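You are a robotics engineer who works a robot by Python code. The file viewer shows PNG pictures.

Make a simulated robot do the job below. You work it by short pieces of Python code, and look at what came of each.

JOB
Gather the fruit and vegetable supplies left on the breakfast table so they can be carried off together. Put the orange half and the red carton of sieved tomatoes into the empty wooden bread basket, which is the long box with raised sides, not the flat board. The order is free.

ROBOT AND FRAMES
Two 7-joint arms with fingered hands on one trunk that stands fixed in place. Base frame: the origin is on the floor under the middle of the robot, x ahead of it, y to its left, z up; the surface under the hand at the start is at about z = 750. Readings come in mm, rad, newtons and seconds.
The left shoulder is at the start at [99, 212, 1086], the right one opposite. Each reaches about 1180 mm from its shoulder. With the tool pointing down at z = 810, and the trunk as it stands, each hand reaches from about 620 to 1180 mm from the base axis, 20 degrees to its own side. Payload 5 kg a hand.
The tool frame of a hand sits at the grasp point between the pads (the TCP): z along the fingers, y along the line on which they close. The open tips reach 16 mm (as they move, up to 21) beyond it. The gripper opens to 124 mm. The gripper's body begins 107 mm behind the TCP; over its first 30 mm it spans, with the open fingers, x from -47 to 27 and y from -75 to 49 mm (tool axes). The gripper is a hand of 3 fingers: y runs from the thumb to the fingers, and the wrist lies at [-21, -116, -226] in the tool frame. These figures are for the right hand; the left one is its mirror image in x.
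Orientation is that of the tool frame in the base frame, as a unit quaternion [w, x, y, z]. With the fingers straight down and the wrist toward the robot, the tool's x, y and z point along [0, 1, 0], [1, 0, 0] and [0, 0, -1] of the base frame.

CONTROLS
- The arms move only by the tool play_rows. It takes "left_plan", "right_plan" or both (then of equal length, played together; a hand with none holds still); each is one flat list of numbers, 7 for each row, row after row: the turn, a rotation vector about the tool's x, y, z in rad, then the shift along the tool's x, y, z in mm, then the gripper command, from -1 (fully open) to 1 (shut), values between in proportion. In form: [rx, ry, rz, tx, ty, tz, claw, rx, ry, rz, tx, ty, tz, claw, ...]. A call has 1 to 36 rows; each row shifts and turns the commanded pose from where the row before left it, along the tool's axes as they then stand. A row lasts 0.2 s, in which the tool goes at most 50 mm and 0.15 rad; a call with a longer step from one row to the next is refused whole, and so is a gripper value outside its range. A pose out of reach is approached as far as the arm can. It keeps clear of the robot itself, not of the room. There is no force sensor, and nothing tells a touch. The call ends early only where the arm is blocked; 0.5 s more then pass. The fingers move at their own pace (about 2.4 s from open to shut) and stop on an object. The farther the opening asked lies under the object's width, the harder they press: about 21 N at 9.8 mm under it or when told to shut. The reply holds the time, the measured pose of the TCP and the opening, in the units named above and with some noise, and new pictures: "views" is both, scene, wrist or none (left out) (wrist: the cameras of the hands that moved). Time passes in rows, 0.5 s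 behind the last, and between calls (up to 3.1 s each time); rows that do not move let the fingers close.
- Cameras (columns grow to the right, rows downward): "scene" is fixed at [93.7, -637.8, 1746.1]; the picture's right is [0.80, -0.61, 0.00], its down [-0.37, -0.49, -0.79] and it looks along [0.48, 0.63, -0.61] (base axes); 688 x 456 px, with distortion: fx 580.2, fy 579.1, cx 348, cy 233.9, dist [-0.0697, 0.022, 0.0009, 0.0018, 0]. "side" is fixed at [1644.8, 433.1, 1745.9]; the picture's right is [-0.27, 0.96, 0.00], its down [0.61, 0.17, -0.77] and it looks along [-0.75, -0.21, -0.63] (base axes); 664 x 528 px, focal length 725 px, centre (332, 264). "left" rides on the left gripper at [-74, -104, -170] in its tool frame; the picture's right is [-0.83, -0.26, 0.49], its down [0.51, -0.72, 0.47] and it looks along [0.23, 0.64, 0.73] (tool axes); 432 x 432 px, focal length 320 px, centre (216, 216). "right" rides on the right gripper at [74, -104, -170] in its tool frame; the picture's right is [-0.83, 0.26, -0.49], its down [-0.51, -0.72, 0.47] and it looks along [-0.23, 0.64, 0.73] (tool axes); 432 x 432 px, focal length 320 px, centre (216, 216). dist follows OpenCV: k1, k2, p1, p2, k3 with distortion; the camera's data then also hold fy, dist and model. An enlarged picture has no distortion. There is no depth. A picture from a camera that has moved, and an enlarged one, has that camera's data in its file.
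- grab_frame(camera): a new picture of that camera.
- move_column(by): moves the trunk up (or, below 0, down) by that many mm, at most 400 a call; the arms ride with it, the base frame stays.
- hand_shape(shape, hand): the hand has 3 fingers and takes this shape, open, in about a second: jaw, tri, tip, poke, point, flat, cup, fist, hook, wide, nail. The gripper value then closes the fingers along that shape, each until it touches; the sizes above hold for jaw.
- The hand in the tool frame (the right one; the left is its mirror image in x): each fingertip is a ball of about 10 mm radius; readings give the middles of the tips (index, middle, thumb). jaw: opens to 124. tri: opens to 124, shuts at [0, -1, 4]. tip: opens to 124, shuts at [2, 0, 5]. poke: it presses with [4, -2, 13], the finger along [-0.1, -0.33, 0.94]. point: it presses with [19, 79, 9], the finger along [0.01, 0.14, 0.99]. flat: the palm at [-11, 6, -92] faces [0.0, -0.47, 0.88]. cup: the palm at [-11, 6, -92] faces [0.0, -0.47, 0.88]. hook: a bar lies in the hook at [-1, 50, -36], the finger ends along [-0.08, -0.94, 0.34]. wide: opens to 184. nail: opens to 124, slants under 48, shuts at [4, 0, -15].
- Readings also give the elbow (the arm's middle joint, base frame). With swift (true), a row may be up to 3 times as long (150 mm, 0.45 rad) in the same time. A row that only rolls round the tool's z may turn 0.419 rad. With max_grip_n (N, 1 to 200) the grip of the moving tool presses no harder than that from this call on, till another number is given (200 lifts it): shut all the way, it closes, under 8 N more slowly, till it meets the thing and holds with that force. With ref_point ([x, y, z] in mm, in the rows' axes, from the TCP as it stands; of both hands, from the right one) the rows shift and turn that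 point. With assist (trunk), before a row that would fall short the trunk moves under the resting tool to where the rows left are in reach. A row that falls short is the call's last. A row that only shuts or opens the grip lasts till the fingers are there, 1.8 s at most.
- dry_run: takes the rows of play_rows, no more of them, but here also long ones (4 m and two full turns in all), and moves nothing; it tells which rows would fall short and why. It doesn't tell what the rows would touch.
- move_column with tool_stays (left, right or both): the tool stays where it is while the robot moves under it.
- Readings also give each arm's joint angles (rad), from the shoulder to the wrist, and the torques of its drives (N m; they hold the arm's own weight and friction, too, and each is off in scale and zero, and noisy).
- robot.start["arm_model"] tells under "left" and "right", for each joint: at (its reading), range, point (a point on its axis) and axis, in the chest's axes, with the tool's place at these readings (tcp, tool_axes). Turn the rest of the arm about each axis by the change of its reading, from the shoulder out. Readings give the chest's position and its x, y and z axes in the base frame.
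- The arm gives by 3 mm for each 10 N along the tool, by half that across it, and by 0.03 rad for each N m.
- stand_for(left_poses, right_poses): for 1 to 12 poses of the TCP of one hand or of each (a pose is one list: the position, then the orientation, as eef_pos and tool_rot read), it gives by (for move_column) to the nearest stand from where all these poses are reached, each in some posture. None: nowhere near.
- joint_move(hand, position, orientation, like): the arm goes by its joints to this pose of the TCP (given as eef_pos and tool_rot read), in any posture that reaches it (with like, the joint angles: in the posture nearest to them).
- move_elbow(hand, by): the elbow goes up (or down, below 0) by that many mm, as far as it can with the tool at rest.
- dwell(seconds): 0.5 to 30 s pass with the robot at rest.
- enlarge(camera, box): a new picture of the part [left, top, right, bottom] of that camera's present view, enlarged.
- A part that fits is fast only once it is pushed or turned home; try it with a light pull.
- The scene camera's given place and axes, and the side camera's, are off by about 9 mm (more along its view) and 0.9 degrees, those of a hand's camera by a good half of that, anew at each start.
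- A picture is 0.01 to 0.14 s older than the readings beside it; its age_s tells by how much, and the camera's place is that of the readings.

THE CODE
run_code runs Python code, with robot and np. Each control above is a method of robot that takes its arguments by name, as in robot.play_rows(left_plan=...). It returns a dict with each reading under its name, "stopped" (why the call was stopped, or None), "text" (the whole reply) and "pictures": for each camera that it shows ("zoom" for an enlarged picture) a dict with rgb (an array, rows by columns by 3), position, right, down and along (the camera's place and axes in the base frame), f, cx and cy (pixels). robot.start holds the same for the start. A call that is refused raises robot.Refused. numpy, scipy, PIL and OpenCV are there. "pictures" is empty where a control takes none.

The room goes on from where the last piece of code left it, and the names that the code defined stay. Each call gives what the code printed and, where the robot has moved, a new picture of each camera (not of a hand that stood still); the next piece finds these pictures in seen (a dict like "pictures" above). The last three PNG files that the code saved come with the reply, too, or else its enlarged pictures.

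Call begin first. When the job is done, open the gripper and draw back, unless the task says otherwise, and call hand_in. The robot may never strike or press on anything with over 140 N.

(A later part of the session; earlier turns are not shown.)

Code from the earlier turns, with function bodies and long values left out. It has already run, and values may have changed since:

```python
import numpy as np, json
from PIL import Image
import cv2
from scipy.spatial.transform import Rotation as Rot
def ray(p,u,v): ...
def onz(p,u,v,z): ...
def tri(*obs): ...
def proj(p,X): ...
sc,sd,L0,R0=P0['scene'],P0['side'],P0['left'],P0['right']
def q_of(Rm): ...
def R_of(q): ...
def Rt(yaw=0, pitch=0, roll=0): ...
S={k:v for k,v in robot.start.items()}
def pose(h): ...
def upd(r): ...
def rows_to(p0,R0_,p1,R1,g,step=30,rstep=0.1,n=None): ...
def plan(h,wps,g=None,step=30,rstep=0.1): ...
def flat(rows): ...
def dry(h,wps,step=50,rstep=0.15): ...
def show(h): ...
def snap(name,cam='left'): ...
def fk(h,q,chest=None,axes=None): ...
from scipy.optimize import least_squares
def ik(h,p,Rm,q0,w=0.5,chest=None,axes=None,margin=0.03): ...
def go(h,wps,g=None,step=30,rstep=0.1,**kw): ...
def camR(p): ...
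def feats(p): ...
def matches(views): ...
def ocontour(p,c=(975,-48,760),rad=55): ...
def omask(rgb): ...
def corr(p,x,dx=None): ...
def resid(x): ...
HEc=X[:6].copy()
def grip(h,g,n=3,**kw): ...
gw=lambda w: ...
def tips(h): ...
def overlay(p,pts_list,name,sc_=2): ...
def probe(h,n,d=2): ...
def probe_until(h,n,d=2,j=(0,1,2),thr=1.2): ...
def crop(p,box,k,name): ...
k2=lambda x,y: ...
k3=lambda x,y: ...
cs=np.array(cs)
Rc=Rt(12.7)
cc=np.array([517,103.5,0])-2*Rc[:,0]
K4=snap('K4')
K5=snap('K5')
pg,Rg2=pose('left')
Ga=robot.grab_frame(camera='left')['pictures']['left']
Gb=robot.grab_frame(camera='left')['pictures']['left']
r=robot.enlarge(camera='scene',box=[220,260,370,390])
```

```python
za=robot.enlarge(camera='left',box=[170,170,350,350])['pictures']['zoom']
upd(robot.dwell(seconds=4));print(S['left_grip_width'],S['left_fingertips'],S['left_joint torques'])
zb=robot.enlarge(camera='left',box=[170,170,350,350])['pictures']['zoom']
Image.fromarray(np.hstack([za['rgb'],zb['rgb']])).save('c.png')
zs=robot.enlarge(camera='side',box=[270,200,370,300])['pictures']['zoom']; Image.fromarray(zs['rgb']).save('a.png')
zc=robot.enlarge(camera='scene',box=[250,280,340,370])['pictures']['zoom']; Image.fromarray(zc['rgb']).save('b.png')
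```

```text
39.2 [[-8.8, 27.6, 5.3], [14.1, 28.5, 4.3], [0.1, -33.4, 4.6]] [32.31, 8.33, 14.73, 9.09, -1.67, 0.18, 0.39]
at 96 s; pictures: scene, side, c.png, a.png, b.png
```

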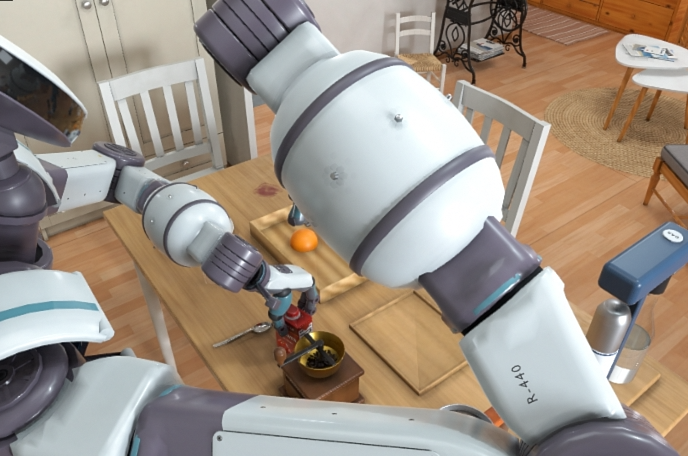

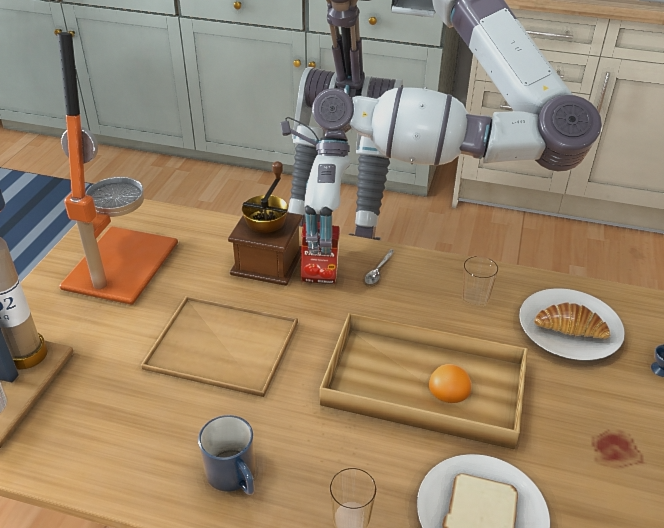

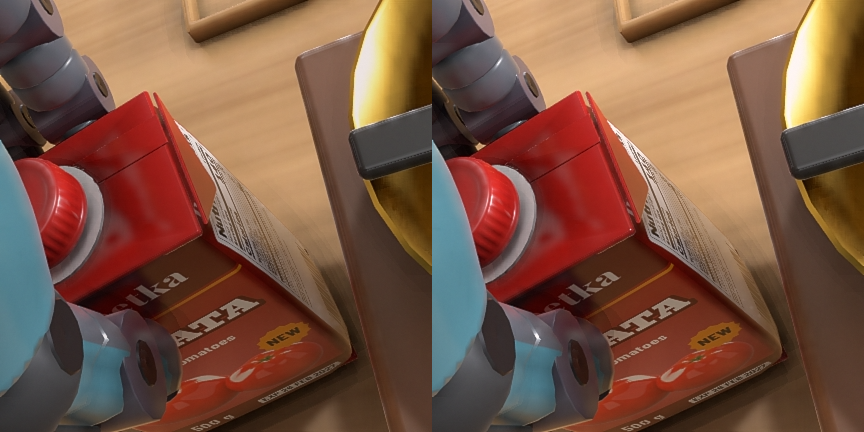

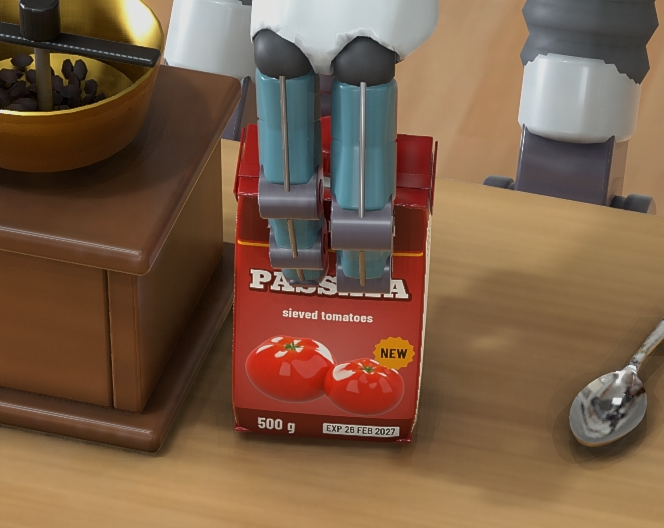

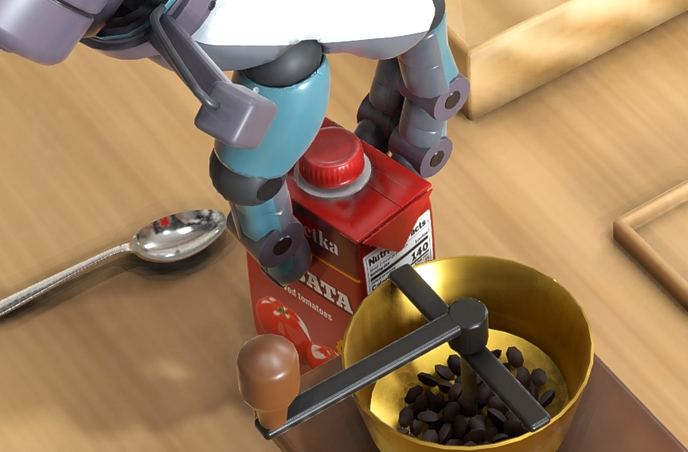

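```python
r=go('left',[([523,118,880],None)],step=5)
zc2=robot.enlarge(camera='left',box=[170,170,350,350])['pictures']['zoom']
Image.fromarray(np.hstack([zb['rgb'],zc2['rgb']])).save('c.png')
print(S['left_fingertips'])
zs=robot.enlarge(camera='side',box=[270,200,370,300])['pictures']['zoom']; Image.fromarray(zs['rgb']).save('a.png')
zc=robot.enlarge(camera='scene',box=[240,270,340,370])['pictures']['zoom']; Image.fromarray(zc['rgb']).save('b.png')
```

```text
left pos [521.6 115.4 881.1] z [0.002, -0.001, -1.0] y [0.975, 0.222, 0.001] w 39.4 elbow [337.0, 546.5, 1084.7] 
 q [1.332, 0.855, -1.398, 2.405, 0.408, -1.723, 1.635] tau [32.21, 8.12, 14.9, 8.53, -1.64, 0.18, 0.42] chest [42.0, -0.0, 1292.2] stopped None
[[-8.8, 27.6, 5.3], [14.1, 28.5, 4.3], [0.1, -33.4, 4.6]]
at 98 s; pictures: scene, left, side, c.png, a.png, b.png
```

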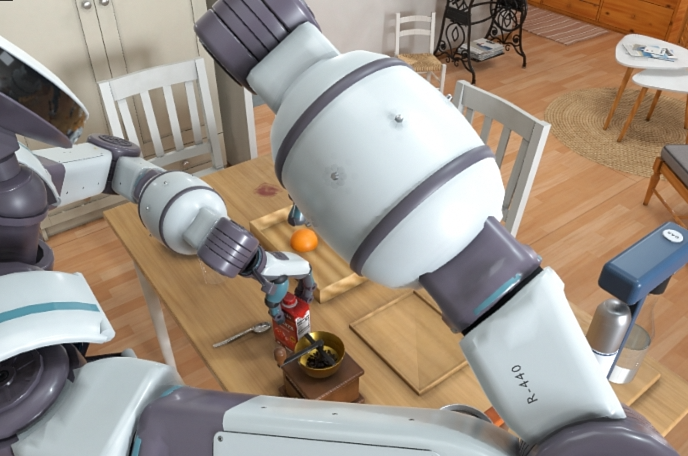

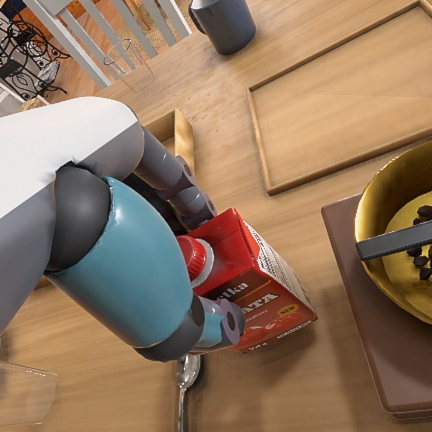

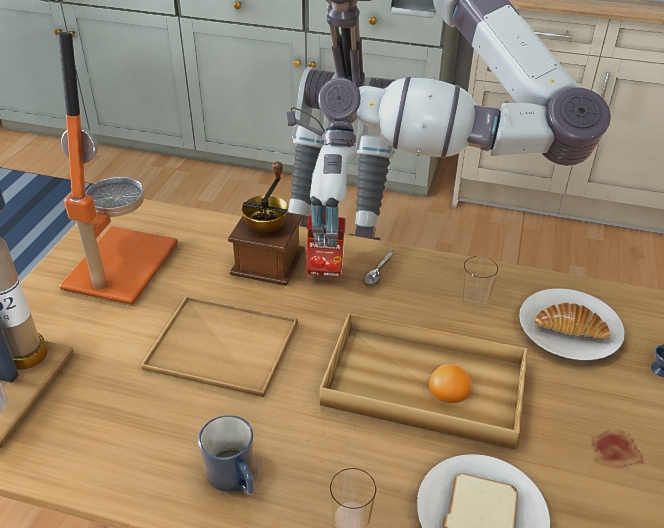

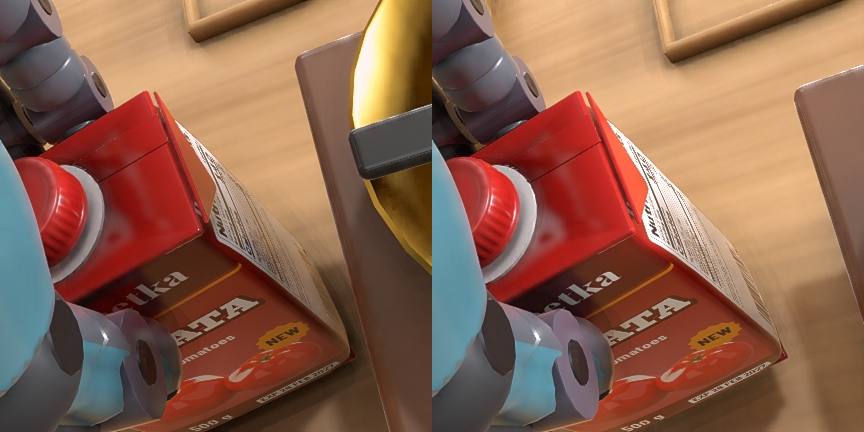

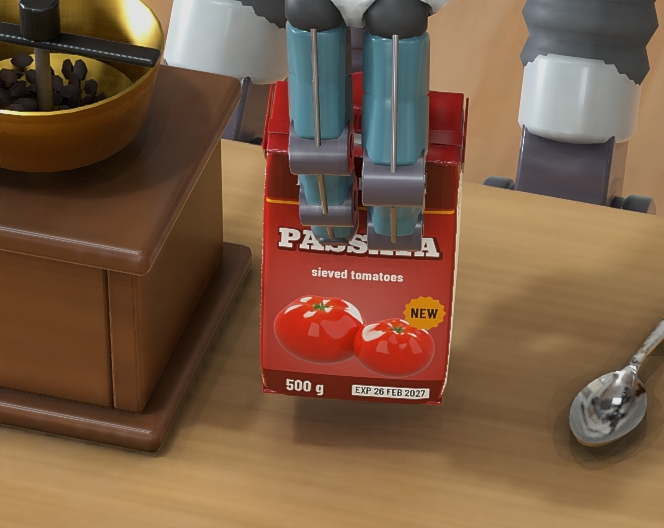

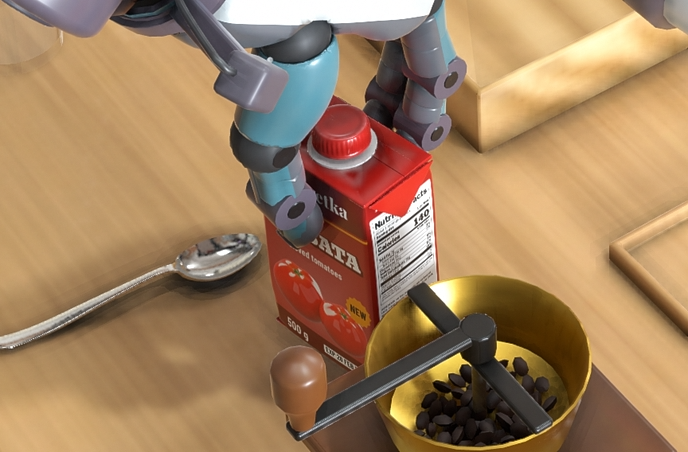

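```python
r=go('left',[([560,160,925],None),([660,230,930],Rt(5)),([748,290,925],Rt(0))],step=15,rstep=0.05)
zl=robot.enlarge(camera='left',box=[170,180,350,360])['pictures']['zoom']; Image.fromarray(zl['rgb']).save('c.png')
zs=robot.enlarge(camera='side',box=[310,270,460,420])['pictures']['zoom']; Image.fromarray(zs['rgb']).save('a.png')
zc=robot.enlarge(camera='scene',box=[260,190,400,310])['pictures']['zoom']; Image.fromarray(zc['rgb']).save('b.png')
```

```text
left pos [750.8 292.  924.4] z [-0.008, 0.0, -1.0] y [1.0, 0.0, -0.008] w 38.5 elbow [306.3, 607.5, 1171.4] 
 q [1.506, 1.045, -1.265, 1.885, 0.822, -1.122, 0.932] tau [39.75, 11.03, 20.99, 4.18, -0.91, 1.45, 0.48] chest [42.4, 1.1, 1291.1] stopped None
at 103 s; pictures: scene, left, side, c.png, a.png, b.png
```

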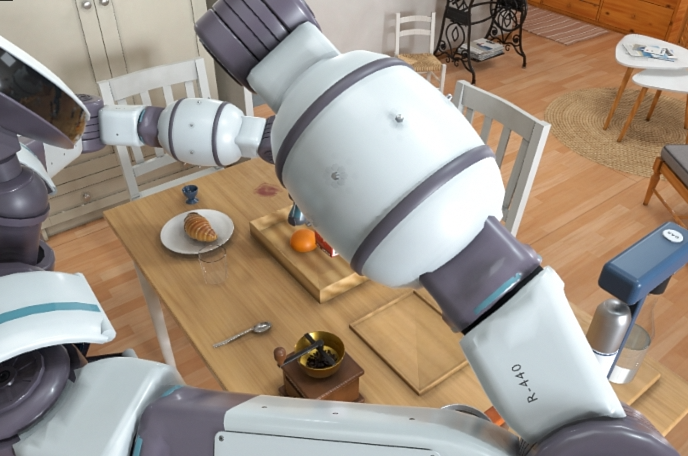

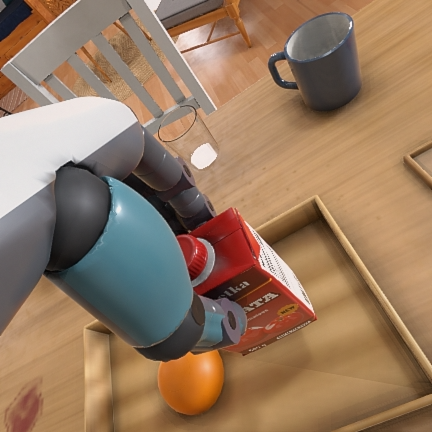

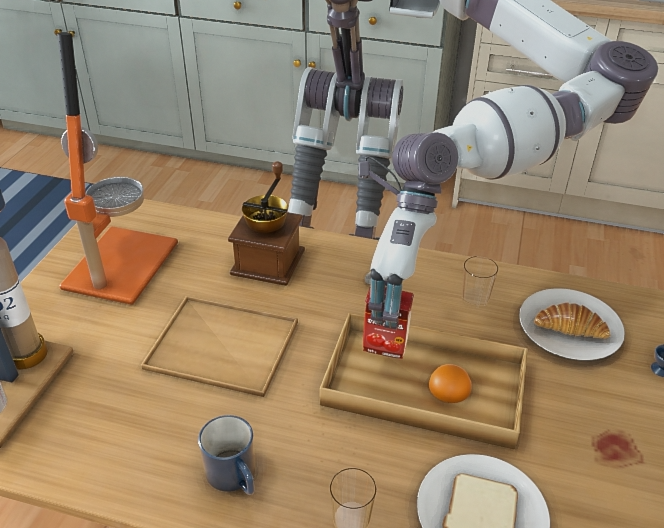

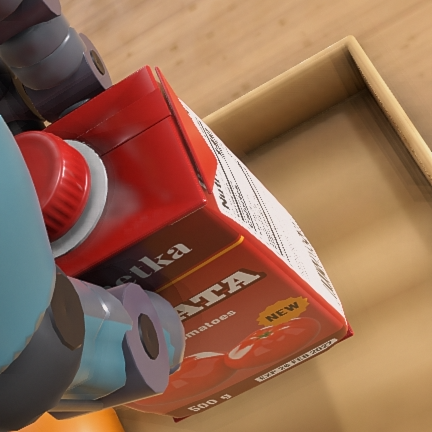

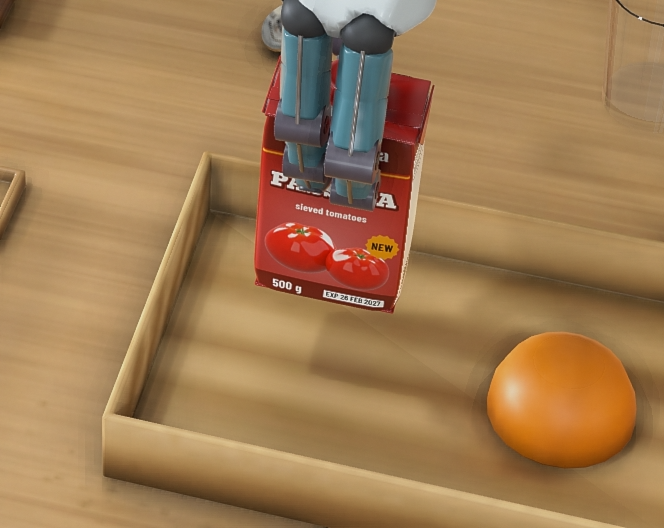

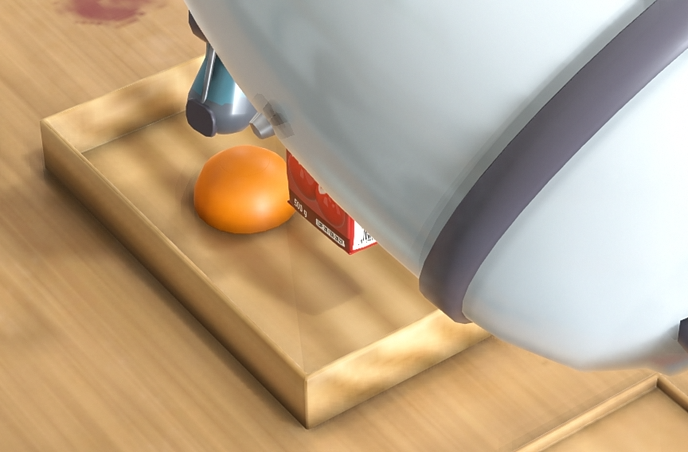

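```python
W,D,H=71,43,125
box=np.array([[D/2,-W/2,H],[-D/2,-W/2,H],[-D/2,-W/2,0],[-D/2,W/2,0],[D/2,W/2,H]])
def fitbox(cam,uv,idx,x0,extra=None):
    def f(x):
        P=Rot.from_rotvec(x[3:]).apply(box[idx])+x[:3]
        return (proj(cam,P)-np.array(uv)).ravel()
    s=least_squares(f,x0);return s.x,s.fun
x,e=fitbox(corr(K4,HEc),np.array([(556,503),(598,600),(667,668),(540,726),(406,584)])/2,[0,1,2,3,4],np.r_[517,103,750,0,0,0.22]);print('before',x[:3],np.degrees(x[3:]),e)
x,e=fitbox(corr(zl,HEc),[(150,66),(206,201),(353,334),(177,420)],[0,1,2,3],np.r_[750,292,825,0,0,0]);print('now',x[:3],np.degrees(x[3:]),e)
print(pose('left')[0])
```

```text
before [517.8 106.3 751.3] [ 1.3 -0.4 13. ] [-1.2  0.5  1.1 -0.  -0.6  0.7  0.9 -0.4 -0.3 -0.7]
now [748.9 293.2 819.7] [-0.2  1.2  0.7] [-0.5  0.1  0.4 -0.2  0.1  0.5 -0.  -0.4]
[750.8 292.  924.4]
at 103 s; pictures: none, as the robot has not moved
```

```python
r=go('left',[([750,295,870],Rt(0))],step=8)
probe_until('left',10,2,thr=5.0)
zs=robot.enlarge(camera='side',box=[310,270,460,420])['pictures']['zoom']; Image.fromarray(zs['rgb']).save('a.png')
```

```text
left pos [749.6 292.2 870.4] z [0.003, -0.0, -1.0] y [1.0, -0.008, 0.003] w 38.5 elbow [302.3, 603.5, 1153.5] 
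 q [1.428, 1.031, -1.288, 1.85, 0.737, -1.038, 0.958] tau [39.32, 13.37, 20.49, 4.35, -0.64, 1.25, 0.46] chest [41.6, 0.3, 1292.6] stopped None
base [39.6 13.  20.7  5.  -0.8  1.3  0.4]
[748.0, 294.0, 868.6] [ 0.1  0.  -0.2  0.1 -0.   0.   0. ] F -0.0 38.5 None
[749.3, 294.4, 866.2] [-0.  -0.2 -0.1 -0.1  0.  -0.1  0. ] F 0.1 38.5 None
[748.3, 292.9, 862.6] [ 0.3 -0.  -0.1 -0.  -0.1  0.1 -0. ] F -0.2 38.5 None
[749.0, 293.7, 862.0] [ 0.6  0.1  0.1 -0.2 -0.1  0.  -0. ] F -0.6 38.5 None
[748.9, 294.9, 859.9] [ 0.5  0.3  0.2  0.4 -0.1  0.   0. ] F -0.7 38.7 None
[747.4, 292.3, 857.9] [ 0.6 -0.2  0.1  0.  -0.1 -0.   0. ] F -0.6 38.7 None
[748.5, 292.6, 857.7] [-1.3  0.  -1.1 -0.6 -0.  -0.3  0. ] F 2.0 38.7 None
[748.6, 292.2, 857.4] [-3.9  0.4 -2.8 -1.7 -0.  -0.5 -0. ] F 5.6 38.4 None
at 110 s; pictures: scene, left, side, a.png
```

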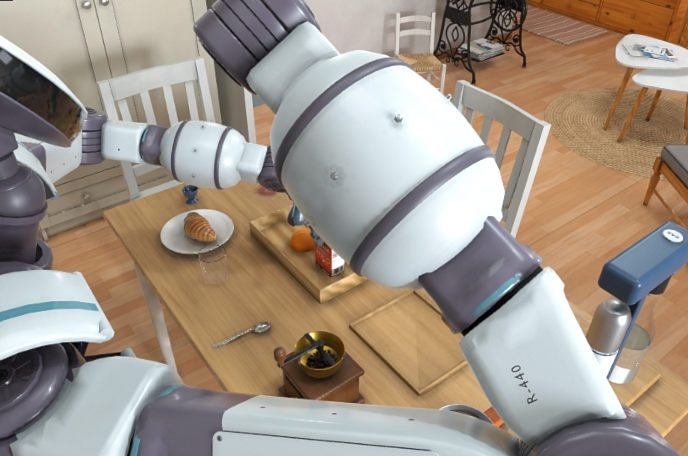

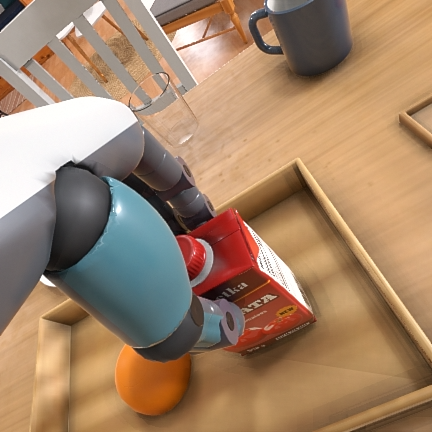

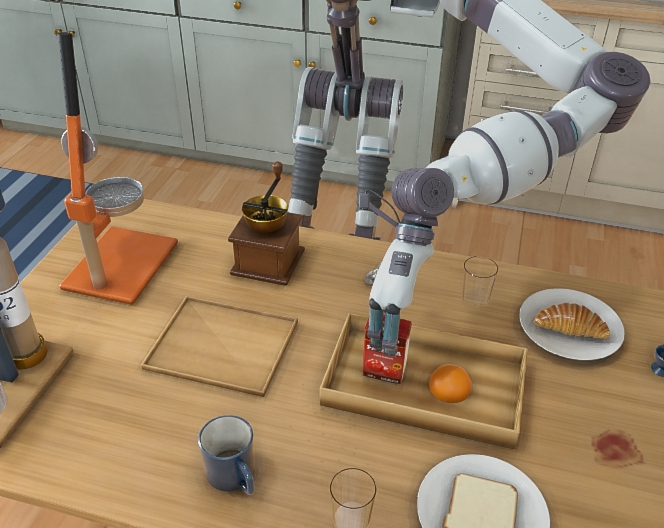

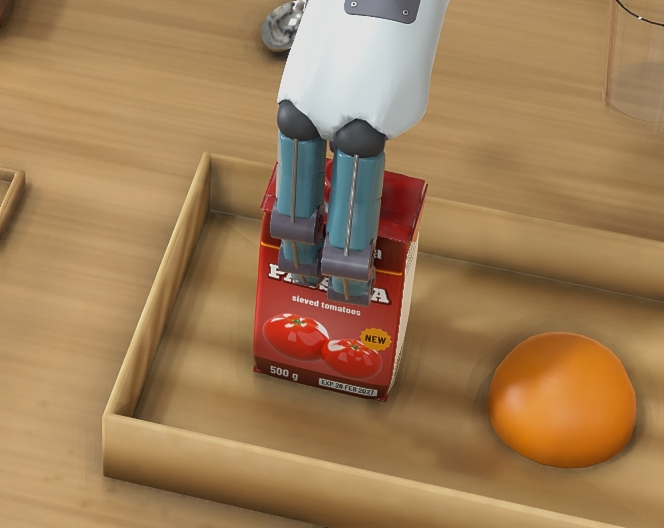

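```python
grip('left',gw(50),n=3)
grip('left',gw(95),n=2)
p,Rm=pose('left')
if S['left_grip_width']>85:
    r=go('left',[(p+[0,0,70],None)],step=10)
    r=go('left',[([740,300,1020],Rt())],step=25)
    grip('left',-1.0,n=2)
```

```text
w 49.5 [[-7.9, 34.6, 5.0], [15.1, 34.5, 4.9], [-0.1, -36.3, 3.4]] [748.6, 292.2, 854.4]
w 96.3 [[-7.0, 57.3, 6.0], [15.3, 57.3, 4.7], [0.0, -57.4, 3.9]] [748.7, 292.2, 854.6]
left pos [749.4 293.5 923.8] z [0.004, 0.001, -1.0] y [1.0, -0.006, 0.004] w 96.3 elbow [303.9, 608.2, 1172.4] 
 q [1.496, 1.051, -1.26, 1.89, 0.812, -1.11, 0.929] tau [36.13, 11.32, 18.18, 3.75, -0.52, 1.01, 0.38] chest [42.3, -0.4, 1292.3] stopped None
left pos [ 739.2  300.1 1021.3] z [0.004, 0.001, -1.0] y [1.0, 0.003, 0.004] w 96.3 elbow [295.8, 616.8, 1206.3] 
 q [1.609, 1.089, -1.204, 1.957, 0.939, -1.239, 0.888] tau [35.99, 9.12, 17.85, 1.9, -0.46, 0.88, 0.33] chest [42.5, -0.5, 1291.8] stopped None
w 116.0 [[-7.4, 70.8, 3.6], [16.7, 71.8, 5.3], [-0.1, -71.9, 1.8]] [739.1, 300.1, 1021.0]
at 123 s; pictures: scene, left, side
```

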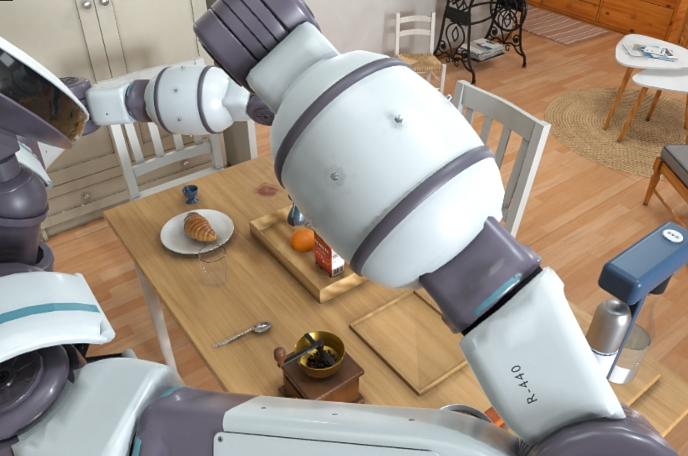

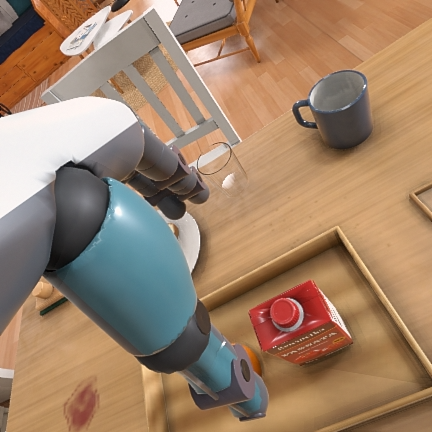

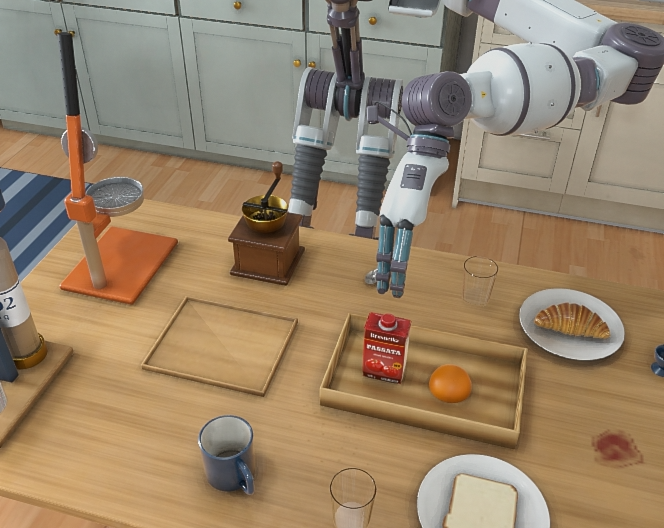

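```python
r=go('left',[([620,400,1130],Rt())],step=25)
upd(robot.dwell(seconds=2));print(S['left_grip_width'],S['right_grip_width'])
e=robot.grab_frame(camera='side')['pictures']['side']
df=np.abs(cv2.GaussianBlur(e['rgb'],(3,3),0).astype(int)-cv2.GaussianBlur(sd['rgb'],(3,3),0).astype(int)).max(2)
Image.fromarray(np.hstack([sd['rgb'],np.repeat(np.clip(df*3,0,255).astype(np.uint8)[...,None],3,2)])).save('b.png')
zs=robot.enlarge(camera='side',box=[300,280,550,470])['pictures']['zoom']; Image.fromarray(zs['rgb']).save('a.png')
```

```text
left pos [ 619.2  401.6 1129.2] z [-0.001, -0.004, -1.0] y [1.0, 0.001, -0.001] w 116.0 elbow [152.8, 681.9, 1271.3] 
 q [1.684, 1.445, -1.089, 2.164, 1.225, -1.262, 0.749] tau [24.59, 9.73, 17.15, -1.58, -0.34, 1.04, 0.32] chest [42.0, 0.6, 1291.0] stopped None
116.0 123.8
at 132 s; pictures: scene, left, side, b.png, a.png
```

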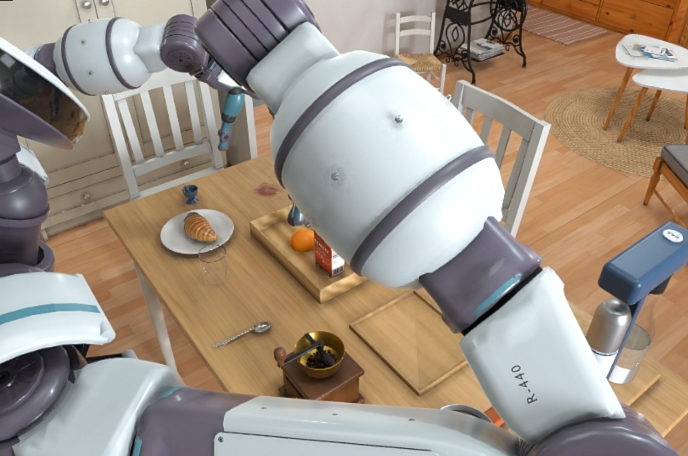

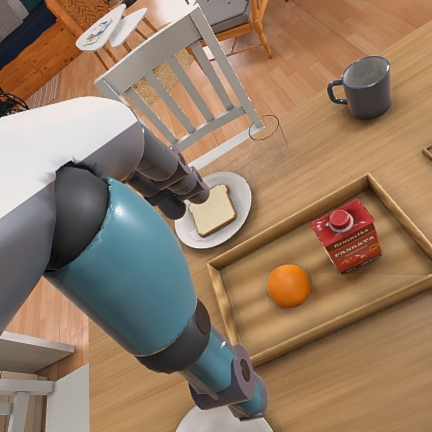

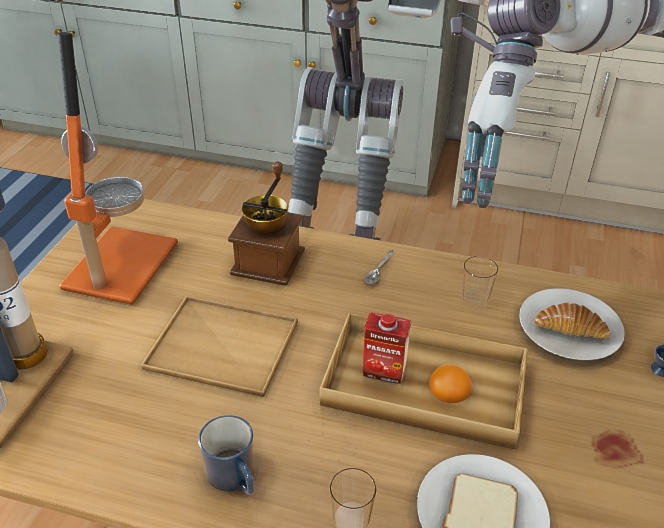

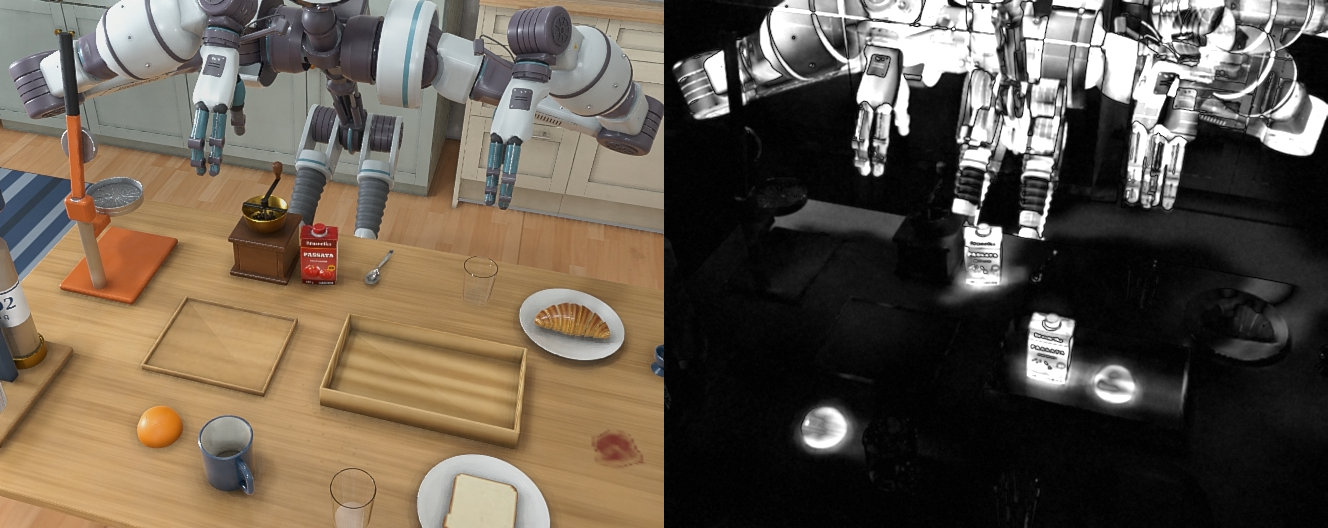

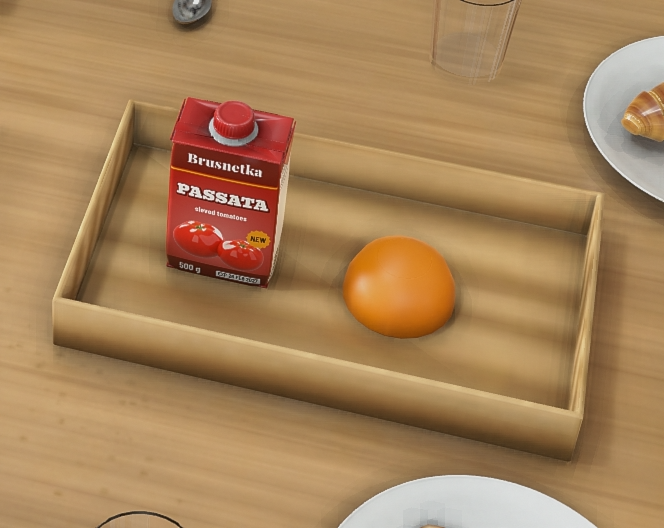

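Request:
hand_in()

```text
Handed in.
```

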